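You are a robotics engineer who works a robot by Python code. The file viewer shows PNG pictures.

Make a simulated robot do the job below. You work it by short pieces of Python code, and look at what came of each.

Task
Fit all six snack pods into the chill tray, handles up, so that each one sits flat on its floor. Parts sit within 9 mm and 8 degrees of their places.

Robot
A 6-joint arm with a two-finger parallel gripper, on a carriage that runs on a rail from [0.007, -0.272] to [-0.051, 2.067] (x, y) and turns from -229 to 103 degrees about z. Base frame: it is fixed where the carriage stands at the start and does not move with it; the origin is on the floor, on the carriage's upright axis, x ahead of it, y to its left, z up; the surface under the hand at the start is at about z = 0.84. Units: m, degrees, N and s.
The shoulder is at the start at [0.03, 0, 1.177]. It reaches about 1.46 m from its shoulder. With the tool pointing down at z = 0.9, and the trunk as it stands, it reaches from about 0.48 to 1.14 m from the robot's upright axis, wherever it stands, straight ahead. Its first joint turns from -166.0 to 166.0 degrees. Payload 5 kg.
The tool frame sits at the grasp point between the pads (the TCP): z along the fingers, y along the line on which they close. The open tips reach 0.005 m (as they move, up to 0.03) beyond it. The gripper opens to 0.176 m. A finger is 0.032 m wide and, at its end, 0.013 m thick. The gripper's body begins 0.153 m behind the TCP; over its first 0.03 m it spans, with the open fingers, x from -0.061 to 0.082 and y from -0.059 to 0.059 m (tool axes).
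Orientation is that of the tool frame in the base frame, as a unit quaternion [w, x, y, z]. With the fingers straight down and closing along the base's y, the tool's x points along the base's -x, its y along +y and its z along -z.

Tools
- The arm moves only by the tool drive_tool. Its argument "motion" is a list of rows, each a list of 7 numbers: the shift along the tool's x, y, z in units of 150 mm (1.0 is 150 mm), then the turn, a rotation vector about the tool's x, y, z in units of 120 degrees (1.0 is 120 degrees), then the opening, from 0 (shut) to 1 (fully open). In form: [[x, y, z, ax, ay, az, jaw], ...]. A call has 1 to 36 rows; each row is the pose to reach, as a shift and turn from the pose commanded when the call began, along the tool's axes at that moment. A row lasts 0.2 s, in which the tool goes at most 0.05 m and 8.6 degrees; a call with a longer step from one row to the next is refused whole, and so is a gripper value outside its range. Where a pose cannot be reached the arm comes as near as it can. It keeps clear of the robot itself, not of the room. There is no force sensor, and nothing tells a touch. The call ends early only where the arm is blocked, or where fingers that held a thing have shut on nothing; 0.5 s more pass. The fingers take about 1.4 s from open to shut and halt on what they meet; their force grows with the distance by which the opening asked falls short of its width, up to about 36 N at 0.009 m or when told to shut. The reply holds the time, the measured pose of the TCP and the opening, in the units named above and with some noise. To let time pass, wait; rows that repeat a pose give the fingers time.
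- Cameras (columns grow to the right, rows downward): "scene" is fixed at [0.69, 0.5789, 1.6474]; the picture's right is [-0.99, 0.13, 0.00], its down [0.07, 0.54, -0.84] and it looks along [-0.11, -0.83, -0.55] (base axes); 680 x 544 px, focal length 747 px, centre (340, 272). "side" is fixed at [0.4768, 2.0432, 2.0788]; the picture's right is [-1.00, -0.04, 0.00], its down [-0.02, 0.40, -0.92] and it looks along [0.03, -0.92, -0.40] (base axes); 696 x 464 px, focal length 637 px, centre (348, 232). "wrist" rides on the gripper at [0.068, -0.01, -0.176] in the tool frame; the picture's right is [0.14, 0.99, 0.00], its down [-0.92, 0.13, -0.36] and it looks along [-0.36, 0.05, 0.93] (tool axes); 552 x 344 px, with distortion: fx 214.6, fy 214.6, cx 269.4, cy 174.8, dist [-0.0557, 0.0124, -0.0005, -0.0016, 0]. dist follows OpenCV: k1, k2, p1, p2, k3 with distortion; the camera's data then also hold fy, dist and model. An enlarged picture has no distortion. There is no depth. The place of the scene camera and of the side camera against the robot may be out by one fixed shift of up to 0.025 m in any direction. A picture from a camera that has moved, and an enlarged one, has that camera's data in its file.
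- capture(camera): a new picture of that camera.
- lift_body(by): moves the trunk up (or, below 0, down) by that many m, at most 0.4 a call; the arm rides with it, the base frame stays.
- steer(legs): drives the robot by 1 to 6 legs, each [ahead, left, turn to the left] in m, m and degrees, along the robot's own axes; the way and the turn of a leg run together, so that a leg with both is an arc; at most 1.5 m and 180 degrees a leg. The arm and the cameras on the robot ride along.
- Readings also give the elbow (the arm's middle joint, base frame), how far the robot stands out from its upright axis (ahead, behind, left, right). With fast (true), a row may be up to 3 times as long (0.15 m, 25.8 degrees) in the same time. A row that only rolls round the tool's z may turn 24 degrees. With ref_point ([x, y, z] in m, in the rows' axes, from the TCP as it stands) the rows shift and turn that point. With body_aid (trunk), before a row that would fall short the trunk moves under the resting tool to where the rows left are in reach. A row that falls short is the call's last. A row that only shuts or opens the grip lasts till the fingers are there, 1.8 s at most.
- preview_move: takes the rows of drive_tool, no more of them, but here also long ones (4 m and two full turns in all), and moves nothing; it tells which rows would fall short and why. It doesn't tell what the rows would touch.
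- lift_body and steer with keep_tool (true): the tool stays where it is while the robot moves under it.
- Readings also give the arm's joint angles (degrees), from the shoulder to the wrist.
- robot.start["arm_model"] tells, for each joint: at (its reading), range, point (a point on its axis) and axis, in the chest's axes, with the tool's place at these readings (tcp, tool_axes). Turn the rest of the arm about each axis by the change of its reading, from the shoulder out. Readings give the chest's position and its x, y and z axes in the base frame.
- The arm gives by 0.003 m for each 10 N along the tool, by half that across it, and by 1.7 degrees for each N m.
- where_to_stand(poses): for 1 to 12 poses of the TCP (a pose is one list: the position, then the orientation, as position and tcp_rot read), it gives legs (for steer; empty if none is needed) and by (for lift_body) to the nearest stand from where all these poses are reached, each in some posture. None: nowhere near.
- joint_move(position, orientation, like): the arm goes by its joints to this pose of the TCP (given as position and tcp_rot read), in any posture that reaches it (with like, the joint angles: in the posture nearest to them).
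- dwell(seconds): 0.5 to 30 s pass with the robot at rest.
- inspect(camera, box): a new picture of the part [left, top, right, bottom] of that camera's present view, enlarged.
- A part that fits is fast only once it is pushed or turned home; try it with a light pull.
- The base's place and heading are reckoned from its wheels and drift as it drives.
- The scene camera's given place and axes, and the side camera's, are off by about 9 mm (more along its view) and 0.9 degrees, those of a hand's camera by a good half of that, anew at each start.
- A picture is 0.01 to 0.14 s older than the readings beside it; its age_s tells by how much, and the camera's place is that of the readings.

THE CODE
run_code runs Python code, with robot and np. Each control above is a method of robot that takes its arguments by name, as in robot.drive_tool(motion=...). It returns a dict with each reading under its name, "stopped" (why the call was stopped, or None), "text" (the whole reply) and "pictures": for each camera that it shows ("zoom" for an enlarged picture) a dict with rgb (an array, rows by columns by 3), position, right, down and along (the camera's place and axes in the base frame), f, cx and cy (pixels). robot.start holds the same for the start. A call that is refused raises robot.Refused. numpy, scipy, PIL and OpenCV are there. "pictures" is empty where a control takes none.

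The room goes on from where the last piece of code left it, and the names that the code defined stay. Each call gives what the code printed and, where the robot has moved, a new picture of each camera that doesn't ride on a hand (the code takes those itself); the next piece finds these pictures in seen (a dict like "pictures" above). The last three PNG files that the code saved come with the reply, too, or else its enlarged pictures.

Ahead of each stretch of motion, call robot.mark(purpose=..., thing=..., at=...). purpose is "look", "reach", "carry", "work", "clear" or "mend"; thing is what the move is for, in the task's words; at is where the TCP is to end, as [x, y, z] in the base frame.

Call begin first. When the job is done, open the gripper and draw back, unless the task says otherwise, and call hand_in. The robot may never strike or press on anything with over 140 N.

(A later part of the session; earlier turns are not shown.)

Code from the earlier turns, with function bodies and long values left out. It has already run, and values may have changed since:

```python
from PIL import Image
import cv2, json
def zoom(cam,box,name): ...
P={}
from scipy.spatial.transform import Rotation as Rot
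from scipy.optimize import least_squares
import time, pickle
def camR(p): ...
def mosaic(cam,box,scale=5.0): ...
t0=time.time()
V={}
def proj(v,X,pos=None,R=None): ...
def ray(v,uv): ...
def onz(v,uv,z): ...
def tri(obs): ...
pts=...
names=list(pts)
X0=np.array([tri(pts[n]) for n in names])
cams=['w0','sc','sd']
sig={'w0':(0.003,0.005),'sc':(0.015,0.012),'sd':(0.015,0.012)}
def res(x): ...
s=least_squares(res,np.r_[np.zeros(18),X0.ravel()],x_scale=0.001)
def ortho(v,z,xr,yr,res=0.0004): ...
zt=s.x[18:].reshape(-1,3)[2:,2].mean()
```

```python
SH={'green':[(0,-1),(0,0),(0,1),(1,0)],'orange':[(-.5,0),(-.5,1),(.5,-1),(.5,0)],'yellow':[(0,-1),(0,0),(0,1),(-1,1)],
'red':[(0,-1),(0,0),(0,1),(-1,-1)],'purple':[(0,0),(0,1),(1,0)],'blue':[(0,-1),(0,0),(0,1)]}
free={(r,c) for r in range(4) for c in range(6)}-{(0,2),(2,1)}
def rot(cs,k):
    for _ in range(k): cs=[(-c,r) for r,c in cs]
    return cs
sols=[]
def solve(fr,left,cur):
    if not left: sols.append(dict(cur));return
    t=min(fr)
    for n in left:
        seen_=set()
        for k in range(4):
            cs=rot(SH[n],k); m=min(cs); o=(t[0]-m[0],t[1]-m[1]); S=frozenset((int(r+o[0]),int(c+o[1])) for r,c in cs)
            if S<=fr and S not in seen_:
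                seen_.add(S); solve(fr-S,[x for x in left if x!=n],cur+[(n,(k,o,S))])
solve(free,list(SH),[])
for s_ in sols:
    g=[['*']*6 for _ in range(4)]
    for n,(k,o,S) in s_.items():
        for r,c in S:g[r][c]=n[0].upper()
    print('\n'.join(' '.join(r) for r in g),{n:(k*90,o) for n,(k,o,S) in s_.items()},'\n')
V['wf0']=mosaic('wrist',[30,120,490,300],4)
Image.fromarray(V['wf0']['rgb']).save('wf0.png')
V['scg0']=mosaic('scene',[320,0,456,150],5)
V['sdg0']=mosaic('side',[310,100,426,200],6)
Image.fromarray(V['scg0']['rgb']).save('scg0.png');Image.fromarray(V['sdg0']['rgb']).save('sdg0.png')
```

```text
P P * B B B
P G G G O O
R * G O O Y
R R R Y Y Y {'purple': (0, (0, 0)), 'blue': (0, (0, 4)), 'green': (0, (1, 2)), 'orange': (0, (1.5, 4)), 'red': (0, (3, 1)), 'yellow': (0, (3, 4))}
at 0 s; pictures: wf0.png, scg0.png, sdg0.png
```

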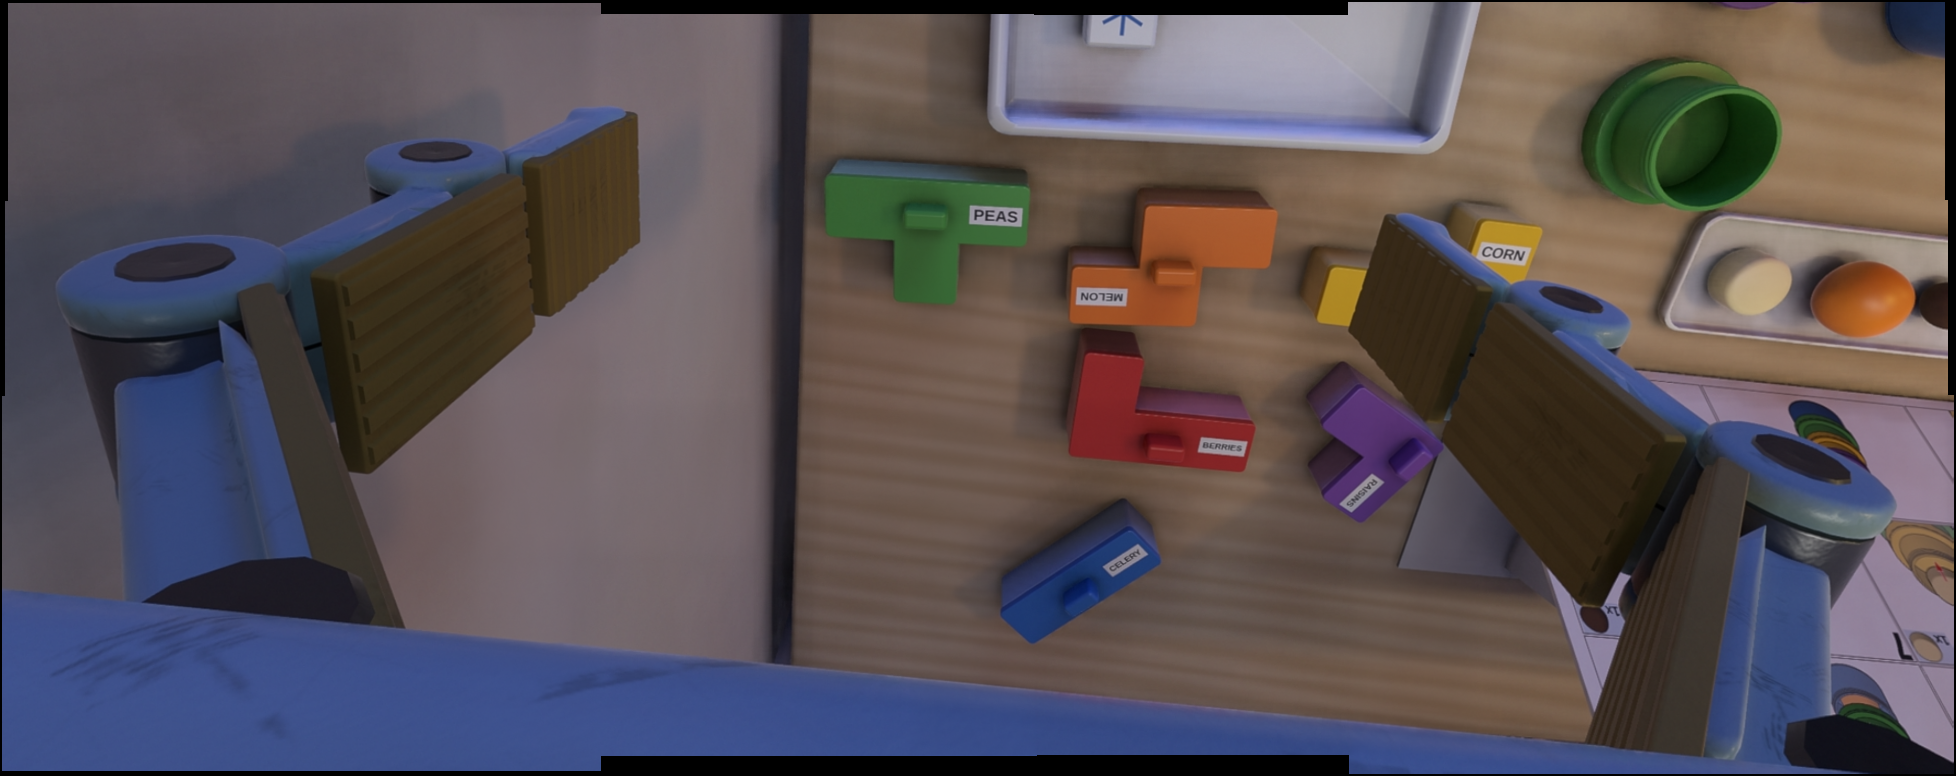

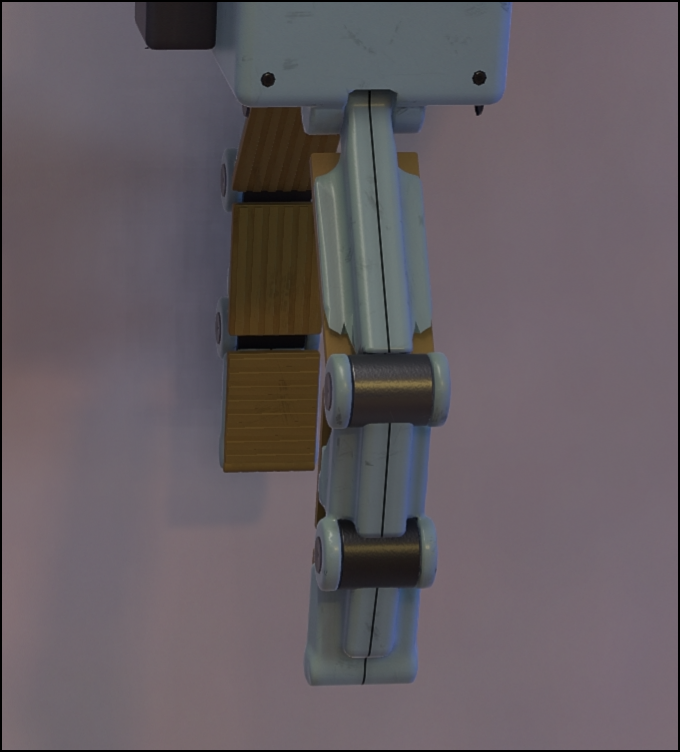

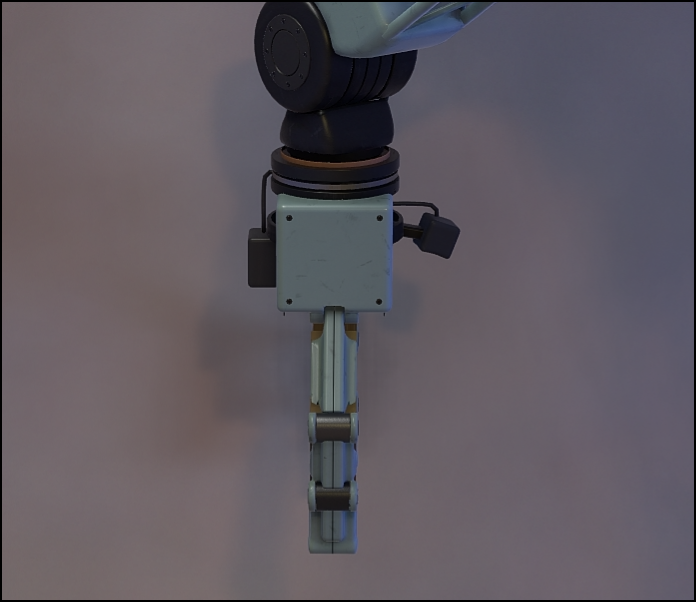

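```python
from scipy.ndimage import map_coordinates, gaussian_filter
def q2R(q): return Rot.from_quat([q[1],q[2],q[3],q[0]]).as_matrix()
def Rz(a): c,s_=np.cos(a),np.sin(a); return np.array([[c,-s_,0],[s_,c,0],[0,0,1]])
def rv(v): return Rot.from_rotvec(v).as_matrix()
LAB={'green':(0,1),'orange':(.5,-1),'yellow':(-1,1),'red':(0,1),'purple':(0,1),'blue':(0,1)}
TGT={n:v[1] for n,v in sols[0].items()}
def outline(cs):
    E={}
    for r,c in cs:
        q=[(r-.5,c-.5),(r+.5,c-.5),(r+.5,c+.5),(r-.5,c+.5)]
        for i in range(4):
            a,b=q[i],q[(i+1)%4]
            if (b,a) in E: del E[(b,a)]
            else: E[(a,b)]=1
    nx={a:b for a,b in E}; a=min(nx); L=[a]
    while nx[L[-1]]!=a: L.append(nx[L[-1]])
    L=np.array(L); out=[];ins=[]
    for i in range(len(L)):
        d0=L[i]-L[i-1]; d1=L[(i+1)%len(L)]-L[i]
        if abs(d0@d1)<.5: out.append(L[i]); ins.append(np.array([-d0[1],d0[0]])+np.array([-d1[1],d1[0]]))
    return np.array(out),np.array(ins)
OUT={n:outline(SH[n]) for n in SH}
def o2w(u,v): return np.array([0.3+v*0.0005,-0.7+u*0.0005])
# parameters
M={'p':np.array([0.042]),'g':np.array([0.0012]),'zt':np.array([zt]),'lab':np.array([0.006,0.016]),'he':np.zeros(6),
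 'cam_scene':s.x[6:12].copy(),'cam_side':s.x[12:18].copy(),'zi':np.array([0.8664]),'rim':np.array([0.0935,0.1355,0.866])}
for n,(u,v_,a) in dict(green=(278,611,4.5),orange=(424,701,6),yellow=(909,575,1.5),red=(627,902,1.5),purple=(837,951,-119.5),blue=(532,1111,46)).items():
    a=np.radians(a); c=o2w(u,v_)-(Rz(a)[:2,:2]@np.array(LAB[n]))*0.042
    M[n+'0']=np.array([c[0],c[1],a])
a=np.radians(5); c=np.array([0.3889,-0.472])-Rz(a)[:2,:2]@np.array([-1.5,-.5])*0.042; M['tray0']=np.array([c[0],c[1],a])
CT=np.array([0.068,-0.01,-0.176])
R0=q2R(robot.start['tcp_rot']); CR=R0.T@V['w0']['R']; print(CR,R0.T@(V['w0']['position']-robot.start['position']))
def campose(M,k):
    v=V[k]
    if v['cam']=='wrist':
        d=M['he']; e=M.get('e_'+v.get('stop',k),np.zeros(6))
        return v['position']+v['R']@d[:3]+e[:3], rv(e[3:])@v['R']@rv(d[3:])
    d=M['cam_'+v['cam']]; return v['position']+d[:3], rv(d[3:])@v['R']
def objpose(M,key):
    q=M[key]
    if len(q)==3: return np.array([q[0],q[1],0 if key.startswith('tray') else M['zt'][0]]),Rz(q[2])
    if len(q)==4: return np.array([q[0],q[1],q[3]]),Rz(q[2])
    return np.array([q[0],q[1],q[3]]),rv([q[4],q[5],0])@Rz(q[2])
def podname(key): return [n for n in SH if key.startswith(n)][0]
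def segs(M,key):
    # rows: A,B,outward normal,radius,kind
    o,R=objpose(M,key); S=[]; p=M['p'][0]
    if key.startswith('tray'):
        hx,hy,zr=M['rim']; rb=0.003
        q=np.array([[-1,-1],[1,-1],[1,1],[-1,1]])*[hx-rb,hy-rb]
        for i in range(4):
            A,B=q[i],q[(i+1)%4]; d=(B-A)/np.linalg.norm(B-A)
            S.append((np.r_[A+d*.015,zr-rb],np.r_[B-d*.015,zr-rb],np.array([d[1],-d[0],0]),rb,'rim'))
        for c in [(-1.5,-.5),(.5,-1.5)]:
            for j in range(6):
                d=np.array([np.cos(j*np.pi/3),np.sin(j*np.pi/3)]); C=np.array(c)*p
                S.append((np.r_[C+d*.004,M['zi'][0]],np.r_[C+d*.011,M['zi'][0]],np.array([d[1],-d[0],0]),0,'star'))
    else:
        n=podname(key); rb=0.001; q=OUT[n][0]*p+OUT[n][1]*(M['g'][0]+rb)
        for i in range(len(q)):
            A,B=q[i],q[(i+1)%len(q)]; d=(B-A)/np.linalg.norm(B-A)
            S.append((np.r_[A+d*.005,-rb],np.r_[B-d*.005,-rb],np.array([d[1],-d[0],0]),rb,'sil'))
        q=np.array(LAB[n])*p+np.array([[-1,-1],[1,-1],[1,1],[-1,1]])*M['lab']
        for i in range(4):
            A,B=q[i],q[(i+1)%4]; d=(B-A)/np.linalg.norm(B-A)
            S.append((np.r_[A+d*.001,0.0002],np.r_[B-d*.001,0.0002],np.array([d[1],-d[0],0]),0,'lab'))
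    return [(o+R@A,o+R@B,R@N,r,k) for A,B,N,r,k in S]
def silseg(sg,pos):
    A,B,N,r,k=sg
    if r==0: return A,B
    n=np.cross(B-A,A-pos); n/=np.linalg.norm(n)
    if n@N<0:n=-n
    return A+r*n,B+r*n
HUE={'green':58,'orange':10,'yellow':22,'red':178,'purple':135,'blue':109}
def ishue(rgb,n):
    h=cv2.cvtColor(np.clip(rgb,0,255).astype(np.uint8).reshape(-1,1,3),cv2.COLOR_RGB2HSV)[:,0].astype(float)
    dh=np.abs((h[:,0]-HUE[n]+90)%180-90)
    return (dh<{'orange':5,'yellow':5,'red':6}.get(n,12))&(h[:,1]>{'green':90,'purple':100,'blue':140}.get(n,160))&(h[:,2]>{'orange':80,'yellow':85}.get(n,35))
def measure(M,k,key,rng=6):
    v=V[k]; pos,R=campose(M,k)
    if 'sm' not in v: v['sm']=cv2.GaussianBlur(v['rgb'].astype(np.float32),(0,0),0.8)
    im=v['sm']; H,W=im.shape[:2]; out=[]
    for i,sg in enumerate(segs(M,key)):
        kind=sg[4]
        if kind in('sil','rim') and sg[2]@(pos-sg[0])>-0.002: continue
        A,B=silseg(sg,pos)
        if ((A-pos)@R[:,2]<0.02) or ((B-pos)@R[:,2]<0.02): continue
        a,b,c=proj(v,np.array([A,B,A+sg[2]*.001]),pos,R); L=np.linalg.norm(b-a)
        if L<4: continue
        d=(b-a)/L; n=np.array([d[1],-d[0]]); n*=np.sign(n@(c-a))
        m=int(np.clip(L/6,3,14)); C=a+np.linspace(0,1,m)[:,None]*(b-a)
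        ts=np.arange(-rng-4,rng+4.01,0.25)
        G=C[:,None,None,:]+ts[None,:,None,None]*n+np.array([-1.5,0,1.5])[None,None,:,None]*d
        ok=(G[...,0].min((1,2))>3)&(G[...,0].max((1,2))<W-4)&(G[...,1].min((1,2))>3)&(G[...,1].max((1,2))<H-4)
        if not ok.any(): continue
        pr=np.stack([map_coordinates(im[...,ch],[G[...,1],G[...,0]],order=1).mean(2) for ch in range(3)],-1)
        P_=[]
        for j in np.where(ok)[0]:
            q=pr[j]
            if q.sum(1).min()<6: continue
            I=np.arange(16,len(ts)-16); gr=np.linalg.norm(q[I+3]-q[I-3],axis=1)
            if kind=='sil':
                nme=podname(key); good=ishue(q[I-14],nme)&~ishue(q[I+14],nme)
            elif kind=='lab':
                nme=podname(key); qi=q[I-7]; good=ishue(q[I+14],nme)&(qi.min(1)>0.55*qi.max(1))&(qi.max(1)>70)&(q[I-3].min(1)>q[I+3].min(1))
            elif kind=='rim':
                qi,qo=q[I-12],q[I+12]; good=(qi[:,2]>qi[:,0]*0.98)&(qo[:,2]<qo[:,0]*0.92)
            else:
                r_=gaussian_filter(q[:,0],4); gr=(r_[I-16]+r_[I+16])/2-r_[I]; good=(q[I,2]>q[I,0]*1.25)&(q[I-16].min(1)>60)&(q[I+16].min(1)>60)
            sc=gr*good; jj=sc.argmax()
            if sc[jj]<8 or jj==0 or jj==len(I)-1 or gr[jj]<max(gr[jj-1],gr[jj+1]): continue
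            lo,hi=max(0,jj-5),min(len(I),jj+6); w_=np.clip(gr[lo:hi]-0.7*gr[jj],0,None)
            P_.append(C[j]+n*(w_@ts[I[lo:hi]]/w_.sum()))
        if len(P_)>=2: out.append((i,np.array(P_)))
    return out
def edge_res(M,k,key,obs,cache=None):
    pos,R=campose(M,k); v=V[k]
    if cache is not None and key in cache: S=cache[key]
    else:
        S=segs(M,key)
        if cache is not None: cache[key]=S
    r=[np.zeros(0)]
    for i,P_ in obs:
        a,b=proj(v,np.array(silseg(S[i],pos)),pos,R); d=(b-a)/np.linalg.norm(b-a)
        r.append((P_-a)@np.array([d[1],-d[0]])/{'rim':1.5}.get(S[i][4],0.8))
    return np.concatenate(r)
PRI={'he':(np.zeros(6),np.r_[[.003]*3,[.006]*3]),'cam_scene':(np.zeros(6),np.r_[[.015]*3,[.012]*3]),'cam_side':(np.zeros(6),np.r_[[.015]*3,[.012]*3])}
OBS={}; EXTRA=[]
def fit(M,free,pairs,its=6,extra=True,verbose=True):
    idx={};n=0
    for f in free: idx[f]=slice(n,n+len(M[f])); n+=len(M[f])
    blocks=[]
    for k,key in pairs:
        if not OBS.get((k,key)): continue
        dep={key,'p','he','e_'+V[k].get('stop',k),'cam_'+V[k]['cam']}|({'zi','rim'} if key.startswith('tray') else {'g','zt','lab'})
        if V[k]['cam']!='wrist': dep.discard('he')
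        blocks.append((lambda M,c,k=k,key=key:edge_res(M,k,key,OBS[(k,key)],c),dep,True))
    for f in free:
        if f in PRI: blocks.append((lambda M,c,f=f:(M[f]-PRI[f][0])/PRI[f][1],{f},False))
    if extra:
        for fn,dep in EXTRA: blocks.append((lambda M,c,fn=fn:fn(M),set(dep),False))
    for it in range(its):
        c={}; r0=[b[0](M,c) for b in blocks]; off=np.cumsum([0]+[len(r) for r in r0]); J=np.zeros((off[-1],n))
        for f in free:
            for j in range(len(M[f])):
                M[f][j]+=1e-6; c={}
                for bi,b in enumerate(blocks):
                    if f in b[1]: J[off[bi]:off[bi+1],idx[f].start+j]=(b[0](M,c)-r0[bi])/1e-6
                M[f][j]-=1e-6
        w_=np.concatenate([1/(1+(r/1.2)**2) if b[2] else np.ones(len(r)) for r,b in zip(r0,blocks)]); r=np.concatenate(r0)
        Hs=J.T@(J*w_[:,None])+np.eye(n)*1e2; dx=-np.linalg.solve(Hs,J.T@(w_*r))
        for f in free: M[f]+=dx[idx[f]]
        if np.abs(dx).max()<1e-5: break
    sd=np.sqrt(np.diag(np.linalg.inv(Hs)))
    if verbose: print('n',len(r),'median|r|',np.median(np.abs(r)).round(3),'>3:',(np.abs(r)>3).sum())
    return {f:sd[idx[f]] for f in free}
def remeasure(pairs,rng):
    for k,key in pairs: OBS[(k,key)]=measure(M,k,key,rng)
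def draw(k,keys,name,crop=True,scale=1):
    v=V[k]; im=v['rgb'].copy(); pos,R=campose(M,k); al=[]
    for key in keys:
        for sg in segs(M,key):
            a,b=proj(v,np.array(silseg(sg,pos)),pos,R); al+=[a,b]
            if np.abs([a,b]).max()<1e4: cv2.line(im,tuple((a*16).astype(int).tolist()),tuple((b*16).astype(int).tolist()),(0,255,255),1,cv2.LINE_AA,4)
        for i,P_ in OBS.get((k,key),[]):
            for q in P_: cv2.circle(im,tuple((q*16).astype(int).tolist()),24,(255,255,255),-1,cv2.LINE_AA,4)
    if crop:
        lo=np.maximum(np.min(al,0)-60,0).astype(int); hi=(np.max(al,0)+100).astype(int); im=im[lo[1]:hi[1],lo[0]:hi[0]]
    sc=min(scale,1400/max(im.shape[:2]))
    Image.fromarray(cv2.resize(im,None,fx=sc,fy=sc,interpolation=cv2.INTER_AREA)).save(name)
M['he']=np.r_[V['w0']['R'].T@s.x[:3],V['w0']['R'].T@s.x[3:6]]
keys0=[n+'0' for n in SH]+['tray0']
PAIRS=[(k,key) for k in ['w0','sc','sd'] for key in keys0 if not(k!='w0' and key in('purple0','blue0'))]
FREE=['p','g','zt','lab','he','cam_scene','cam_side','zi','rim']+keys0
t0=time.time()
for rng in (8,4,3):
    remeasure(PAIRS,rng); sdv=fit(M,FREE,PAIRS)
for f in FREE: print(f,M[f],sdv[f])
print(time.time()-t0)
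draw('w0',keys0,'d0.png');draw('sc',keys0,'d1.png')
```

```text
[[ 0.1391 -0.9241 -0.3559]
 [ 0.9903  0.1289  0.0522]
 [-0.0024 -0.3597  0.9331]] [ 0.0684 -0.0091 -0.1749]
n 915 median|r| 0.115 >3: 6
n 916 median|r| 0.113 >3: 5
n 913 median|r| 0.113 >3: 2
p [0.0419] [0.0002]
g [0.0012] [0.]
zt [0.8672] [0.004]
lab [0.0061 0.0161] [0.     0.0001]
he [-0.0001 -0.0002 -0.0024 -0.0081  0.0058 -0.0005] [0.003  0.0029 0.0029 0.0011 0.0018 0.0034]
cam_scene [ 0.0191  0.0002 -0.0341  0.0024  0.021   0.0205] [0.0049 0.0061 0.0032 0.0006 0.0008 0.0036]
cam_side [ 0.007   0.0055 -0.0204 -0.008  -0.0071 -0.0049] [0.0094 0.0131 0.005  0.0008 0.0009 0.0036]
zi [0.8694] [0.004]
rim [0.0942 0.1362 0.8685] [0.0005 0.0007 0.004 ]
green0 [ 0.6104 -0.6015  0.0821] [0.0031 0.0031 0.0038]
orange0 [ 0.6261 -0.4469  0.108 ] [0.0031 0.003  0.0038]
yellow0 [ 0.6303 -0.2857  0.0105] [0.0031 0.0031 0.0038]
red0 [ 0.7524 -0.4263  0.0249] [0.0033 0.0031 0.0037]
purple0 [ 0.739  -0.2591 -2.0701] [0.0034 0.0033 0.005 ]
blue0 [ 0.8875 -0.4597  0.8368] [0.0038 0.0034 0.005 ]
tray0 [ 0.4509 -0.4452  0.0917] [0.0029 0.0029 0.0038]
1.533433198928833
at 0 s; pictures: d0.png, d1.png
```

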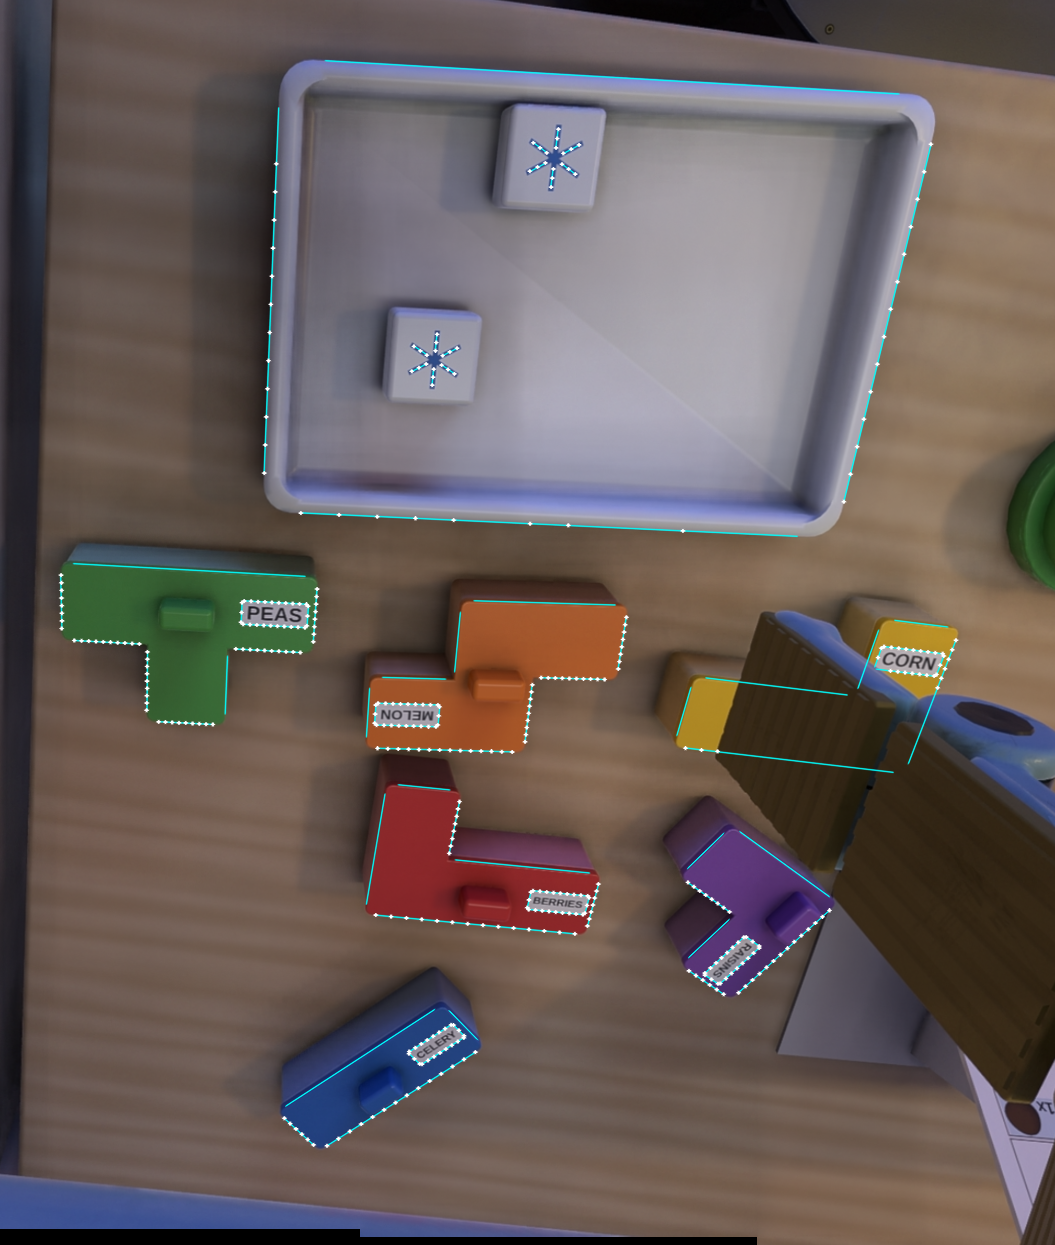

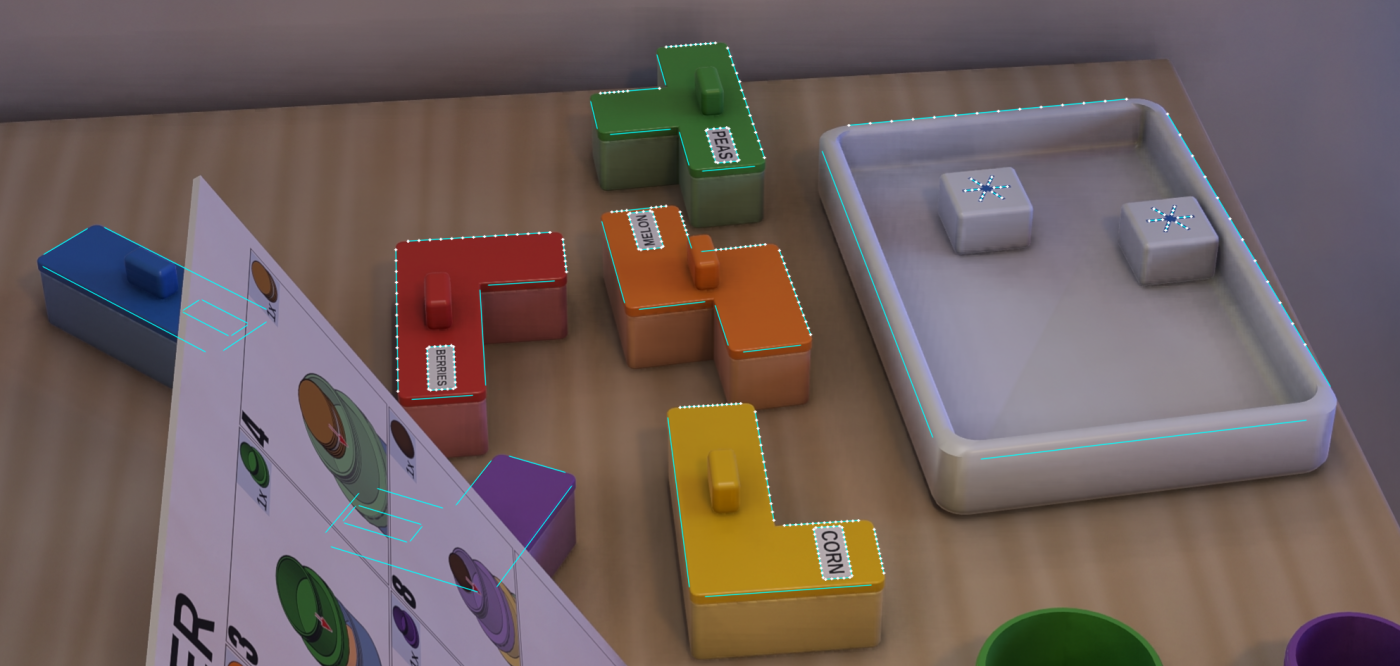

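```python
def sync():
    for k in V: V[k]['p2'],V[k]['R2']=campose(M,k)
sync()
def onplane(k,uv,key,ax,val):
    o,R=objpose(M,key); p0,d=ray(V[k],uv); p0=R.T@(p0-o); d=R.T@d
    return p0+d*(val-p0[ax])/d[ax]
print('yellow bottom',onplane('sc',(1140,953),'yellow0',1,0.0613))
hb=onplane('sc',(1063,752),'yellow0',2,0);print('handle base near',hb)
print('handle far top',onplane('sc',(1057,662),'yellow0',1,-hb[1]+0.001))
print('handle near top',onplane('sc',(1062,712),'yellow0',1,hb[1]-0.001))
print('handle sides',onplane('sc',(1039,715),'yellow0',1,0),onplane('sc',(1083,730),'yellow0',1,0.011))
print('ice bottom',onplane('sc',(1440,381),'tray0',1,-1.5*.042+.0198))
print('tray bottom',onplane('sc',(1640,724),'tray0',1,.134))
print('inner rim',[onplane('w0',uv,'tray0',2,0.866) for uv in [(325,400),(600,586),(905,400),(700,178)]])
# fingers
FP=[((637,113),(1,-1,0)),((639,242),(-1,-1,0)),((541,165),(1,-1,1)),((552,315),(-1,-1,1)),((1385,214),(1,1,0)),((1349,331),(-1,1,0)),((1479,287),(1,1,1)),((1430,419),(-1,1,1)),
((521,180),(1,-1,2)),((534,325),(-1,-1,2)),((343,275),(1,-1,3)),((372,472),(-1,-1,3)),((1490,309),(1,1,2)),((1443,440),(-1,1,2)),((1662,440),(1,1,3)),((1588,603),(-1,1,3))]
tp=np.array([0.498,-0.5695,1.18]);tR=np.diag([-1.,1,-1])
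def fres(x):
    M2=dict(M);M2['he']=x[:6];pos,R=campose(M2,'wf0'); zs=[0.005,x[6],x[7],x[8]]; ys=[.088,.088,x[9],x[10]]
    X=np.array([tp+tR@np.array([a*x[11],b*ys[c],zs[c]]) for _,(a,b,c) in FP])
    return np.r_[(proj(V['wf0'],X,pos,R)-[u for u,_ in FP]).ravel()/2,x[:6]/PRI['he'][1]]
sf=least_squares(fres,np.r_[np.zeros(6),-.04,-.05,-.09,.088,.088,.016],x_scale=.001);print(sf.x,sf.fun.round(1))
print('cam nominal in tool',tR.T@(V['w0']['position']-tp))
print('table far edge',onz(V['w0'],(78,500),0.833),'wall foot',onz(V['w0'],(42,500),0.0),onz(V['w0'],(42,500),0.833))
print('poster top',tri(dict(sc=(316,274),sd=(158,40))),'poster foot',tri(dict(sc=(930,985),sd=(398,392))),onz(V['w0'],(812,1128),.835))
for k in('scg0','sdg0'): print(k,proj(V[k],[tp+tR@np.array([a*.016,b,.005]) for b in(-.088,.101) for a in (-1,1)]))
```

```text
yellow bottom [-0.0182  0.0613 -0.037 ]
handle base near [0.    0.012 0.   ]
handle far top [-0.0003 -0.011   0.016 ]
handle near top [0.0003 0.011  0.0149]
handle sides [0.0062 0.     0.0049] [-0.0061  0.011   0.0073]
ice bottom [ 0.0218 -0.0432  0.8444]
tray bottom [0.0027 0.134  0.8315]
inner rim [array([ 0.0097, -0.1268,  0.866 ]), array([0.0875, 0.0066, 0.866 ]), array([-0.0031,  0.1295,  0.866 ]), array([-0.0858,  0.0231,  0.866 ])]
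[-0.0023  0.0034 -0.0115  0.0043  0.006  -0.0001 -0.0367 -0.0434 -0.0863  0.0878  0.0885  0.0149] [-0.6  1.1 -0.8 -2.6  0.9  1.  -0.6 -0.5  0.9  1.5  1.4 -1.6 -1.1  1.3 -0.7  0.9  1.7 -1.  -0.   2.4 -0.6  0.7 -0.7 -0.6  2.2 -2.3  0.2 -0.3  0.9 -0.9 -2.4
  0.6 -0.8  1.1 -3.8  0.7  1.  -0. ]
cam nominal in tool [ 0.0691 -0.0088 -0.1748]
table far edge [ 0.5383 -0.6823  0.833 ] wall foot [ 0.7203 -0.8919  0.    ] [ 0.5408 -0.6995  0.833 ]
poster top [ 0.8231 -0.2105  1.093 ] poster foot [ 0.6741 -0.2089  0.8383] [ 0.8629 -0.2102  0.835 ]
scg0 [[230.543  439.2551]
 [322.2005 437.5763]
 [319.1646 652.5524]
 [423.2424 650.0031]]
sdg0 [[315.8335 454.3921]
 [358.9978 454.5576]
 [312.5991 538.9348]
 [358.5804 539.1449]]
at 0 s; pictures: none, as the robot has not moved
```

```python
M['fg']=sf.x[6:].copy(); M['tip']=np.array([0.005]); PRI['tip']=(np.array([0.005]),np.array([0.0005]))
PRI['he']=(np.zeros(6),np.r_[.004,.004,.008,[.007]*3])
V['wf0']['stop']='w0'; M['e_w0']=np.zeros(6); ESIG=np.r_[[.0006]*3,[.002]*3]; PRI['e_w0']=(np.zeros(6),ESIG)
# the start pose is known from the arm model, so state the camera from it
CT=tR.T@(V['w0']['position']-tp); CR=tR.T@V['w0']['R']
def fing(M):
    d=M['he']; pos=CT+CR@d[:3]; R=CR@rv(d[3:]); x=M['fg']; zs=[M['tip'][0],x[0],x[1],x[2]]; ys=[.088,.088,x[3],x[4]]
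    X=np.array([[a*x[5],b*ys[c],zs[c]] for _,(a,b,c) in FP])
    return (proj(V['wf0'],X,pos,R)-[u for u,_ in FP]).ravel()/3.5
EXTRA[:]=[(fing,['he','fg','tip'])]
FREE+=['fg','tip','e_w0']
sdv=fit(M,FREE,PAIRS,its=12); sync()
for f in FREE: print(f,M[f],sdv[f])
def Rtool(yaw,tilt=0): return Rz(np.radians(yaw))@np.diag([1.,-1,-1])@rv([0,np.radians(tilt),0])
C=dict(p=tp.copy(),R=tR.copy(),w=0.176); LOG=[]
def rows_for(poses):
    return [list(np.r_[C['R'].T@(np.array(p)-C['p'])/0.15,np.degrees(Rot.from_matrix(C['R'].T@R).as_rotvec())/120,np.clip(w/0.176,0,1)].astype(float)) for p,R,w in poses]
def go(poses):
    r=robot.drive_tool(motion=[[float(x) for x in row] for row in rows_for(poses)])
    C['p'],C['R'],C['w']=np.array(poses[-1][0],float),poses[-1][1],poses[-1][2]
    C['last']=r; LOG.append((C['p'].copy(),C['R'].copy(),{k:v for k,v in r.items() if k!='pictures'}))
    print('t',r['t'],'stopped',r['stopped'],'pos',r['position'],'err mm',(np.array(r['position'])-C['p'])*1000,'rot err deg',np.degrees(Rot.from_matrix(q2R(r['tcp_rot'])@C['R'].T).as_rotvec()).round(2),'w',r['width'],r['joint angles'],r['chest position'])
    return r
def path(way,R1=None,w1=None,vmax=0.042,acc=0.014,blend=0.04,rspan=(0,1),wspan=(0,1),vend=None):
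    pts=[C['p']]+[np.array(p,float) for p in way]; R1=C['R'] if R1 is None else R1; w1=C['w'] if w1 is None else w1
    D=[pts[0]]
    for i in range(1,len(pts)-1):
        a,b,c=pts[i-1:i+2]; bl=blend[i-1] if np.ndim(blend) else blend
        A=b+(a-b)*min(bl/np.linalg.norm(a-b),.5); B=b+(c-b)*min(bl/np.linalg.norm(c-b),.5)
        D+=[(1-t)**2*A+2*t*(1-t)*b+t*t*B for t in np.linspace(0,1,20)]
    D=np.array(D+[pts[-1]]); S=np.r_[0,np.cumsum(np.linalg.norm(np.diff(D,axis=0),axis=1)+1e-9)]
    rr=Rot.from_matrix(R1@C['R'].T).as_rotvec()
    for n in range(2,37):
        v=np.minimum(np.minimum(np.arange(n)+.5,np.arange(n)[::-1]+.5),3.0); u=np.cumsum(v)/v.sum()
        ur=np.clip((u-rspan[0])/(rspan[1]-rspan[0]),0,1)
        if v.max()/v.sum()*S[-1]<=vmax and S[-1]/v.sum()<=acc and np.diff(np.r_[0,ur]).max()*np.degrees(np.linalg.norm(rr))<=8.2: break
    uw=np.clip((np.arange(1,n+1)/n-wspan[0])/(wspan[1]-wspan[0]),0,1)
    return [(np.array([np.interp(u[i]*S[-1],S,D[:,j]) for j in range(3)]),rv(rr*ur[i])@C['R'],C['w']+(w1-C['w'])*uw[i]) for i in range(n)]
g=M['green0']; pl=path([[g[0],g[1],1.02],[g[0],g[1],0.955]],Rtool(90+np.degrees(g[2])),0.034,blend=0.05,wspan=(0,.8))
print(len(pl)); print(robot.preview_move(motion=rows_for(pl))['text'])
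```

```text
n 952 median|r| 0.116 >3: 2
p [0.0419] [0.0002]
g [0.0012] [0.]
zt [0.8762] [0.0028]
lab [0.0061 0.0161] [0.     0.0001]
he [-0.0024  0.0014 -0.0115 -0.0067  0.0059 -0.0008] [0.0005 0.0006 0.0009 0.0021 0.0023 0.0016]
cam_scene [ 0.0171 -0.0019 -0.0251  0.0023  0.021   0.0209] [0.0033 0.0059 0.0019 0.0006 0.0008 0.0024]
cam_side [ 0.0044  0.0035 -0.0117 -0.0082 -0.0071 -0.0046] [0.0066 0.0131 0.0043 0.0008 0.0009 0.0025]
zi [0.8784] [0.0027]
rim [0.0943 0.1363 0.8774] [0.0005 0.0007 0.0028]
green0 [ 0.6089 -0.6039  0.0825] [0.0012 0.0009 0.0027]
orange0 [ 0.6244 -0.4492  0.1083] [0.0013 0.0011 0.0027]
yellow0 [ 0.6286 -0.288   0.0108] [0.0015 0.0017 0.0027]
red0 [ 0.7508 -0.4286  0.0253] [0.0019 0.0013 0.0026]
purple0 [ 0.7373 -0.2613 -2.0697] [0.0019 0.0019 0.0043]
blue0 [ 0.8859 -0.4619  0.8371] [0.0025 0.0014 0.0042]
tray0 [ 0.4492 -0.4477  0.0921] [0.0009 0.001  0.0027]
fg [-0.0366 -0.0428 -0.0853  0.0882  0.0894  0.015 ] [0.0011 0.0012 0.001  0.0006 0.0006 0.0002]
tip [0.005] [0.0005]
e_w0 [-0.     -0.      0.0001  0.0004 -0.0012  0.0001] [0.0006 0.0006 0.0006 0.0018 0.0019 0.0019]
14
every row is in reach
at 0 s; pictures: scene, side
```

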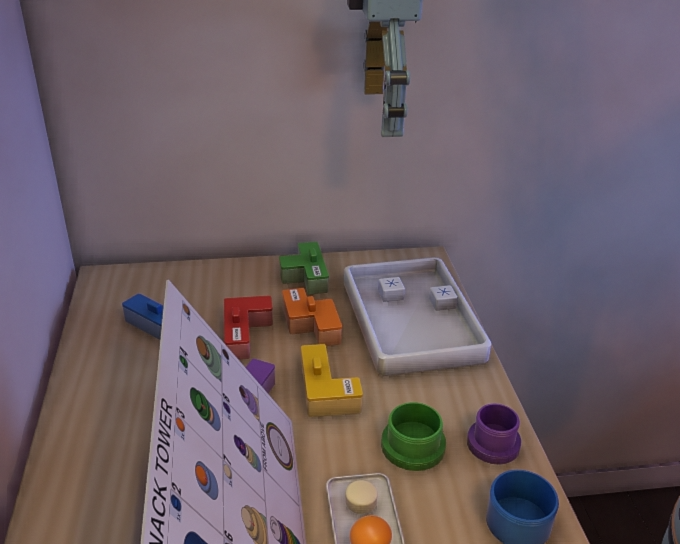

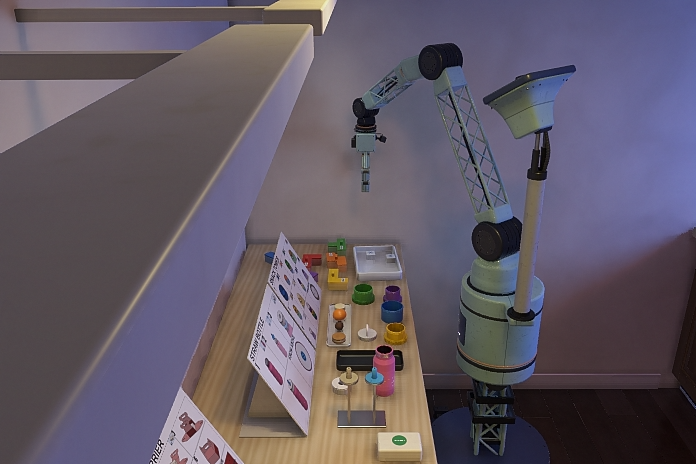

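```python
robot.mark(purpose='reach',thing='green snack pod (peas)',at=[float(g[0]),float(g[1]),0.909])
r=go(pl)
def wview(k,box,scale=4,stop=None):
    V[k]=mosaic('wrist',box,scale); v=V[k]; v['stop']=stop or k; v['cmd']=(C['p'].copy(),C['R'].copy())
    v['read']=(v['position'].copy(),v['R'].copy())
    if 'e_'+v['stop'] not in M: M['e_'+v['stop']]=np.zeros(6); PRI['e_'+v['stop']]=(np.zeros(6),ESIG)
    print('cam in cmd tool - CT (mm)',(C['R'].T@(v['position']-C['p'])-CT)*1000,'rot deg',np.degrees(Rot.from_matrix(v['R']@(C['R']@CR).T).as_rotvec()))
def save(k,name=None,mx=1400):
    im=V[k]['rgb']; sc=min(1,mx/max(im.shape[:2])); Image.fromarray(cv2.resize(im,None,fx=sc,fy=sc,interpolation=cv2.INTER_AREA)).save(name or k+'.png'); print(k,'scale',sc)
wview('w1',[20,0,480,260],3)
V['sc1']=mosaic('scene',[245,120,381,300],5)
V['sd1']=mosaic('side',[280,160,396,270],6)
save('w1',mx=1600);save('sc1');save('sd1')
```

```text
t 3.3 stopped None pos [0.6075, -0.6023, 0.9557] err mm [-1.3571  1.566   0.7   ] rot err deg [0.32 0.01 0.14] w 0.0336 [46.3, 44.7, 0.0, 93.4, 0.2, 42.1, 38.8] [0.0002, -0.0003, 1.1775]
cam in cmd tool - CT (mm) [-0.6327 -2.9568 -0.2   ] rot deg [ 0.1314  0.1172 -0.0022]
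w1 scale 1
sc1 scale 1
sd1 scale 1
at 3 s; pictures: scene, side, w1.png, sc1.png, sd1.png
```

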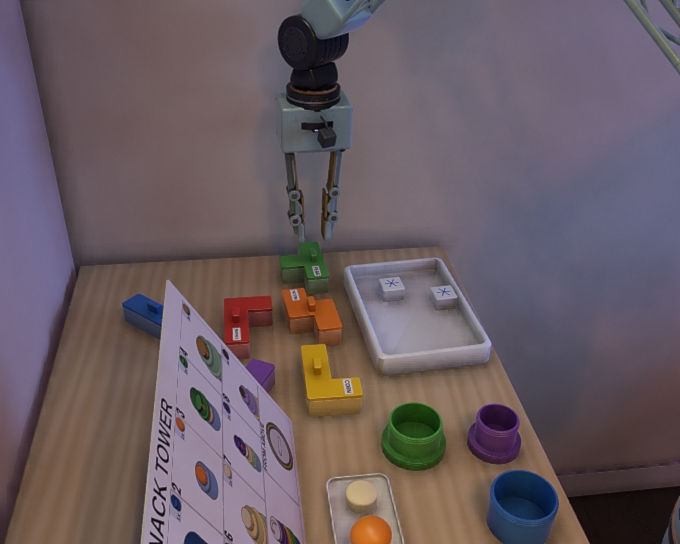

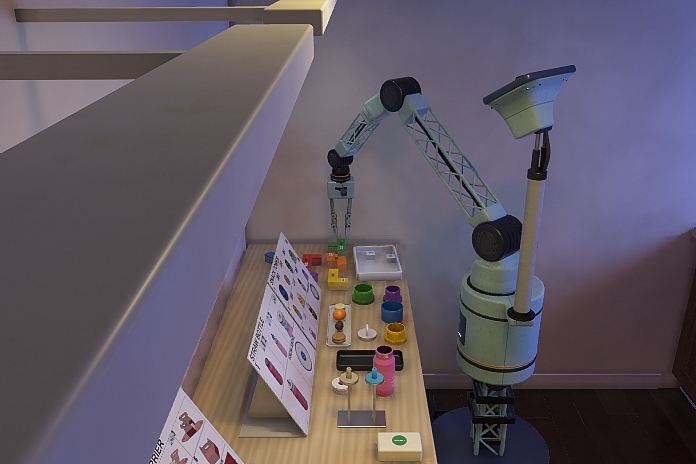

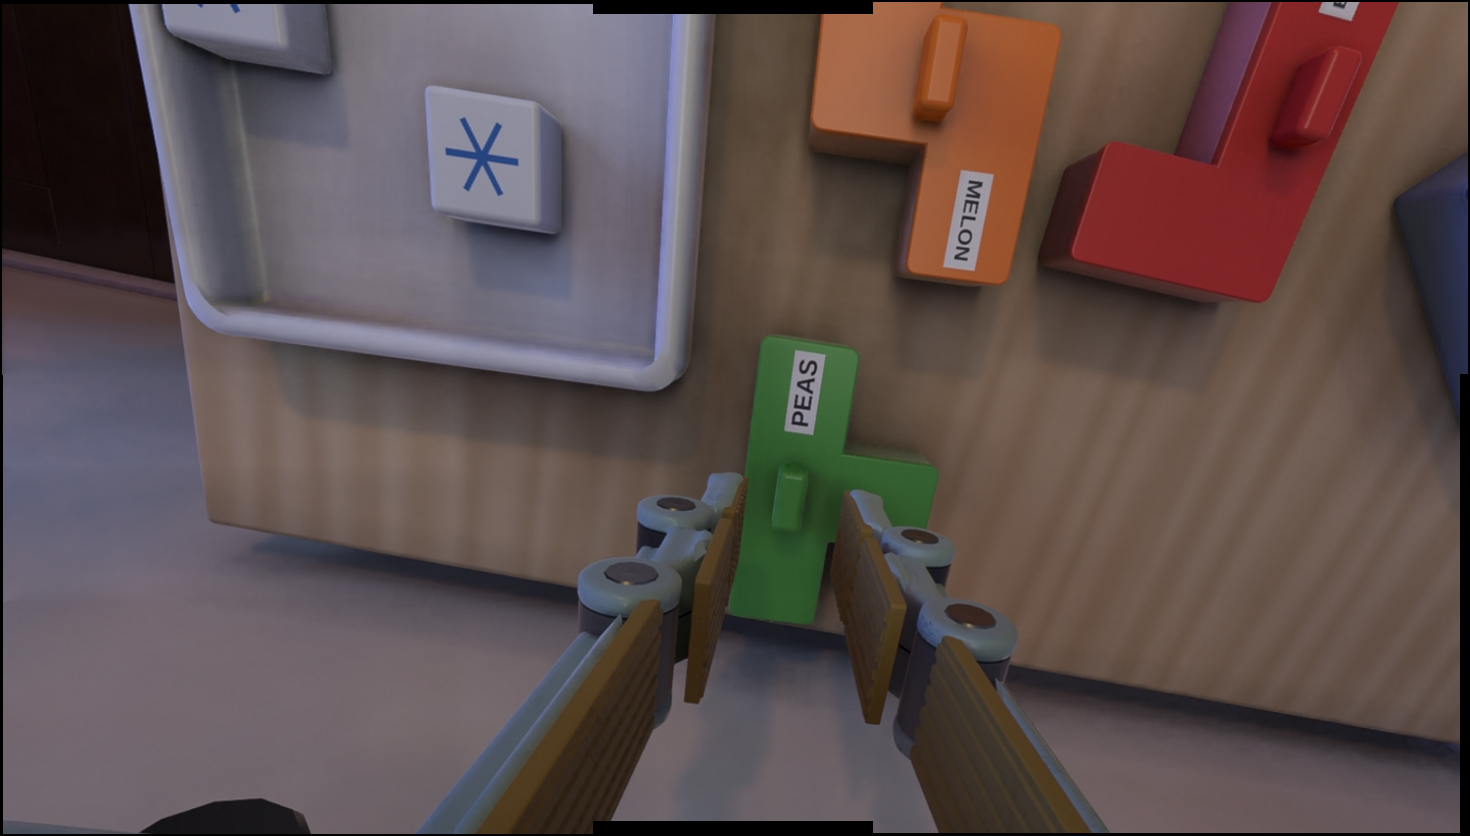

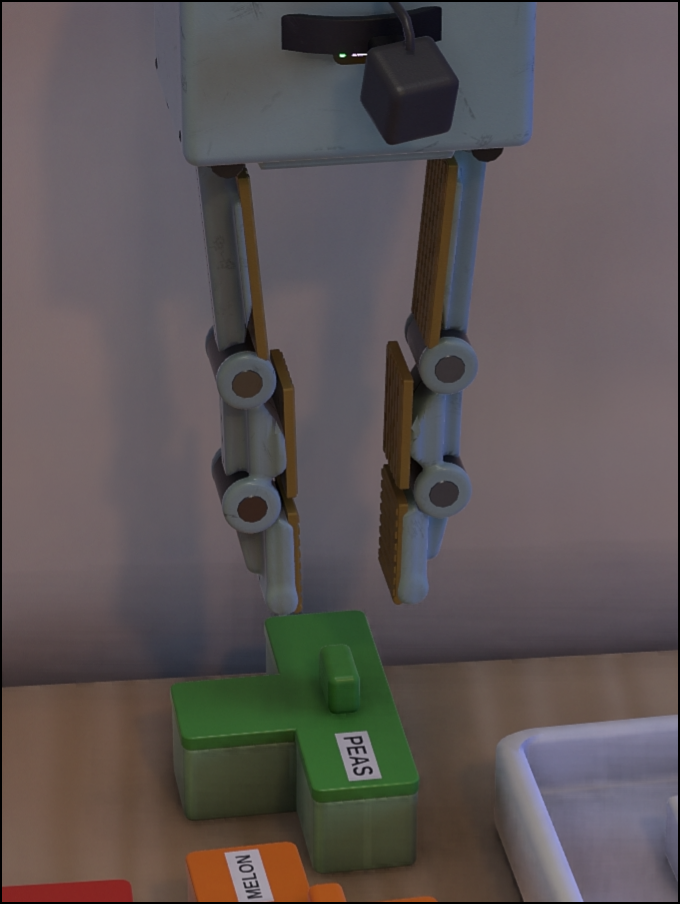

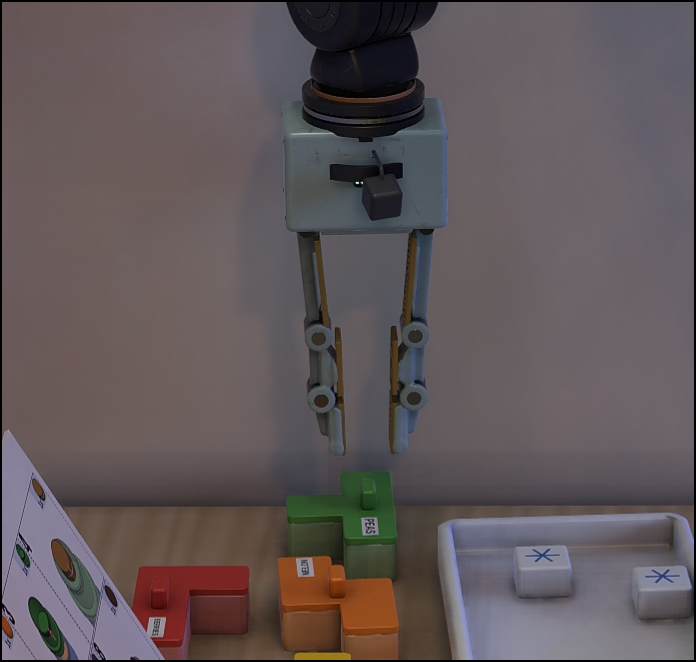

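```python
AM=robot.start['arm_model']
def fk(r):
    R=np.eye(3);t=np.zeros(3)
    for q,q0,pt,ax in zip(r['joint angles'],AM['at'],AM['point'],AM['axis']):
        if np.linalg.norm(ax)==0: continue
        Ri=rv(np.array(ax)/np.linalg.norm(ax)*np.radians(q-q0)); t=t+R@(np.array(pt)-Ri@pt); R=R@Ri
    return R@AM['tcp']+t+[0,0,r['chest position'][2]],R@np.array(AM['tool_axes']).T
print('fk-cmd',(fk(r)[0]-C['p'])*1000,np.degrees(Rot.from_matrix(fk(r)[1]@C['R'].T).as_rotvec()))
print('cam in read tool',q2R(r['tcp_rot']).T@(V['w1']['position']-r['position']),list(r['pictures']))
if 'wrist' in r['pictures']: print(r['pictures']['wrist']['position'],V['w1']['position'],q2R(r['tcp_rot']).T@(r['pictures']['wrist']['position']-r['position']),R0.T@(robot.start['pictures']['wrist']['position']-robot.start['position']))
CT=np.array([0.068,-0.01,-0.176])
P1=[('w1',k) for k in('green0','orange0','red0','tray0')]
sv=PRI['e_w1'];PRI['e_w1']=(np.zeros(6),ESIG*10)
for rng in(12,6,3): remeasure(P1,rng); fit(M,['e_w1'],P1,extra=False)
print(M['e_w1']);PRI['e_w1']=sv
PAIRS+=P1;FREE+=['e_w1']
sdv=fit(M,FREE,PAIRS,its=15); sync()
for f in FREE: print(f,M[f],sdv[f])
def toolpose(k):
    pos,R=campose(M,k); d=M['he']; Rt=R@(CR@rv(d[3:])).T
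    return pos-Rt@(CT+CR@d[:3]),Rt
tp1,tR1=toolpose('w1');print('tool-cmd',(tp1-C['p'])*1000,np.degrees(Rot.from_matrix(tR1@C['R'].T).as_rotvec()))
for nm,o in dict(kL=dict(w1=(676,504),sc1=(443,492),sd1=(414,399)),kR=dict(w1=(919,537),sc1=(252,509),sd1=(321,401)),k2L=dict(w1=(631,573),sc1=(449,369),sd1=(415,336)),k2R=dict(w1=(970,616),sc1=(247,384),sd1=(318,339)),tipL=dict(w1=(746,479),sc1=(394,603)),tipR=dict(w1=(846,492),sc1=(301,611))).items():
    X=tri(o);print(nm,X,tR1.T@(X-tp1),[(proj(V[k],X)[0]-uv).round(1) for k,uv in o.items()])
draw('w1',[k for _,k in P1],'d0.png')
```

```text
fk-cmd [-1.0806  0.4587 -0.4924] [0.2357 0.0414 0.02  ]
cam in read tool [ 0.0678 -0.0103 -0.1739] []
n 185 median|r| 0.183 >3: 5
n 213 median|r| 0.211 >3: 6
n 212 median|r| 0.209 >3: 1
[ 0.0032  0.0018  0.0008  0.0023 -0.0003  0.0013]
n 1164 median|r| 0.135 >3: 3
p [0.0419] [0.0001]
g [0.0012] [0.]
zt [0.875] [0.0015]
lab [0.0061 0.0161] [0.     0.0001]
he [-0.0011  0.     -0.0111 -0.0061  0.0059 -0.0003] [0.0004 0.0005 0.0009 0.0016 0.0017 0.0016]
cam_scene [ 0.0165 -0.0026 -0.0268  0.0022  0.0208  0.0196] [0.0027 0.0032 0.0016 0.0005 0.0007 0.0021]
cam_side [ 0.0059  0.0022 -0.0137 -0.0082 -0.0072 -0.0059] [0.0059 0.0072 0.0034 0.0008 0.0009 0.0022]
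zi [0.8772] [0.0015]
rim [0.0942 0.1363 0.8762] [0.0003 0.0004 0.0015]
green0 [ 0.6069 -0.6038  0.0818] [0.0006 0.0006 0.0023]
orange0 [ 0.6227 -0.4493  0.107 ] [0.0007 0.0007 0.0023]
yellow0 [ 0.627  -0.2881  0.0093] [0.0009 0.001  0.0024]
red0 [ 0.7489 -0.4288  0.024 ] [0.0009 0.0008 0.0023]
purple0 [ 0.7356 -0.2618 -2.0708] [0.0011 0.0011 0.0041]
blue0 [ 0.8838 -0.4624  0.8353] [0.0012 0.0009 0.0039]
tray0 [ 0.4475 -0.4474  0.0907] [0.0007 0.0007 0.0023]
fg [-0.0367 -0.0427 -0.0853  0.0885  0.0897  0.015 ] [0.0011 0.0012 0.001  0.0006 0.0005 0.0002]
tip [0.005] [0.0005]
e_w0 [-0.0003 -0.0006 -0.0002 -0.0003 -0.001  -0.0009] [0.0005 0.0005 0.0005 0.0014 0.0015 0.0013]
e_w1 [ 0.0003  0.0006  0.0003  0.0014 -0.0004  0.0003] [0.0005 0.0005 0.0005 0.0015 0.0014 0.0014]
tool-cmd [-1.7907  1.5529 -0.9979] [0.2122 0.0957 0.0139]
kL [ 0.5706 -0.5892  0.9678] [ 0.0162 -0.0353 -0.0136] [array([-1.2,  0.3]), array([0.3, 1.9]), array([-0.5, -0.8])]
kR [ 0.6396 -0.5834  0.9677] [ 0.0162  0.034  -0.0137] [array([-0.9, -0.3]), array([-0.2,  0.3]), array([-0.2, -0.2])]
k2L [ 0.5694 -0.5894  1.0176] [ 0.0162 -0.0366 -0.0635] [array([-1.4, -0. ]), array([-0.1,  0.1]), array([-0.3,  0. ])]
k2R [ 0.641  -0.5833  1.0176] [ 0.0164  0.0353 -0.0636] [array([-1.4, -0.8]), array([-0.6,  0.3]), array([-0.1, -0.3])]
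tipL [ 0.588  -0.5894  0.923 ] [ 0.0143 -0.0179  0.0311] [array([-0.4, -0.1]), array([-0.4, -0. ])]
tipR [ 0.6226 -0.5861  0.9233] [0.0148 0.0169 0.0307] [array([-1.2, -0.6]), array([-1.3, -0.3])]
at 3 s; pictures: d0.png
```

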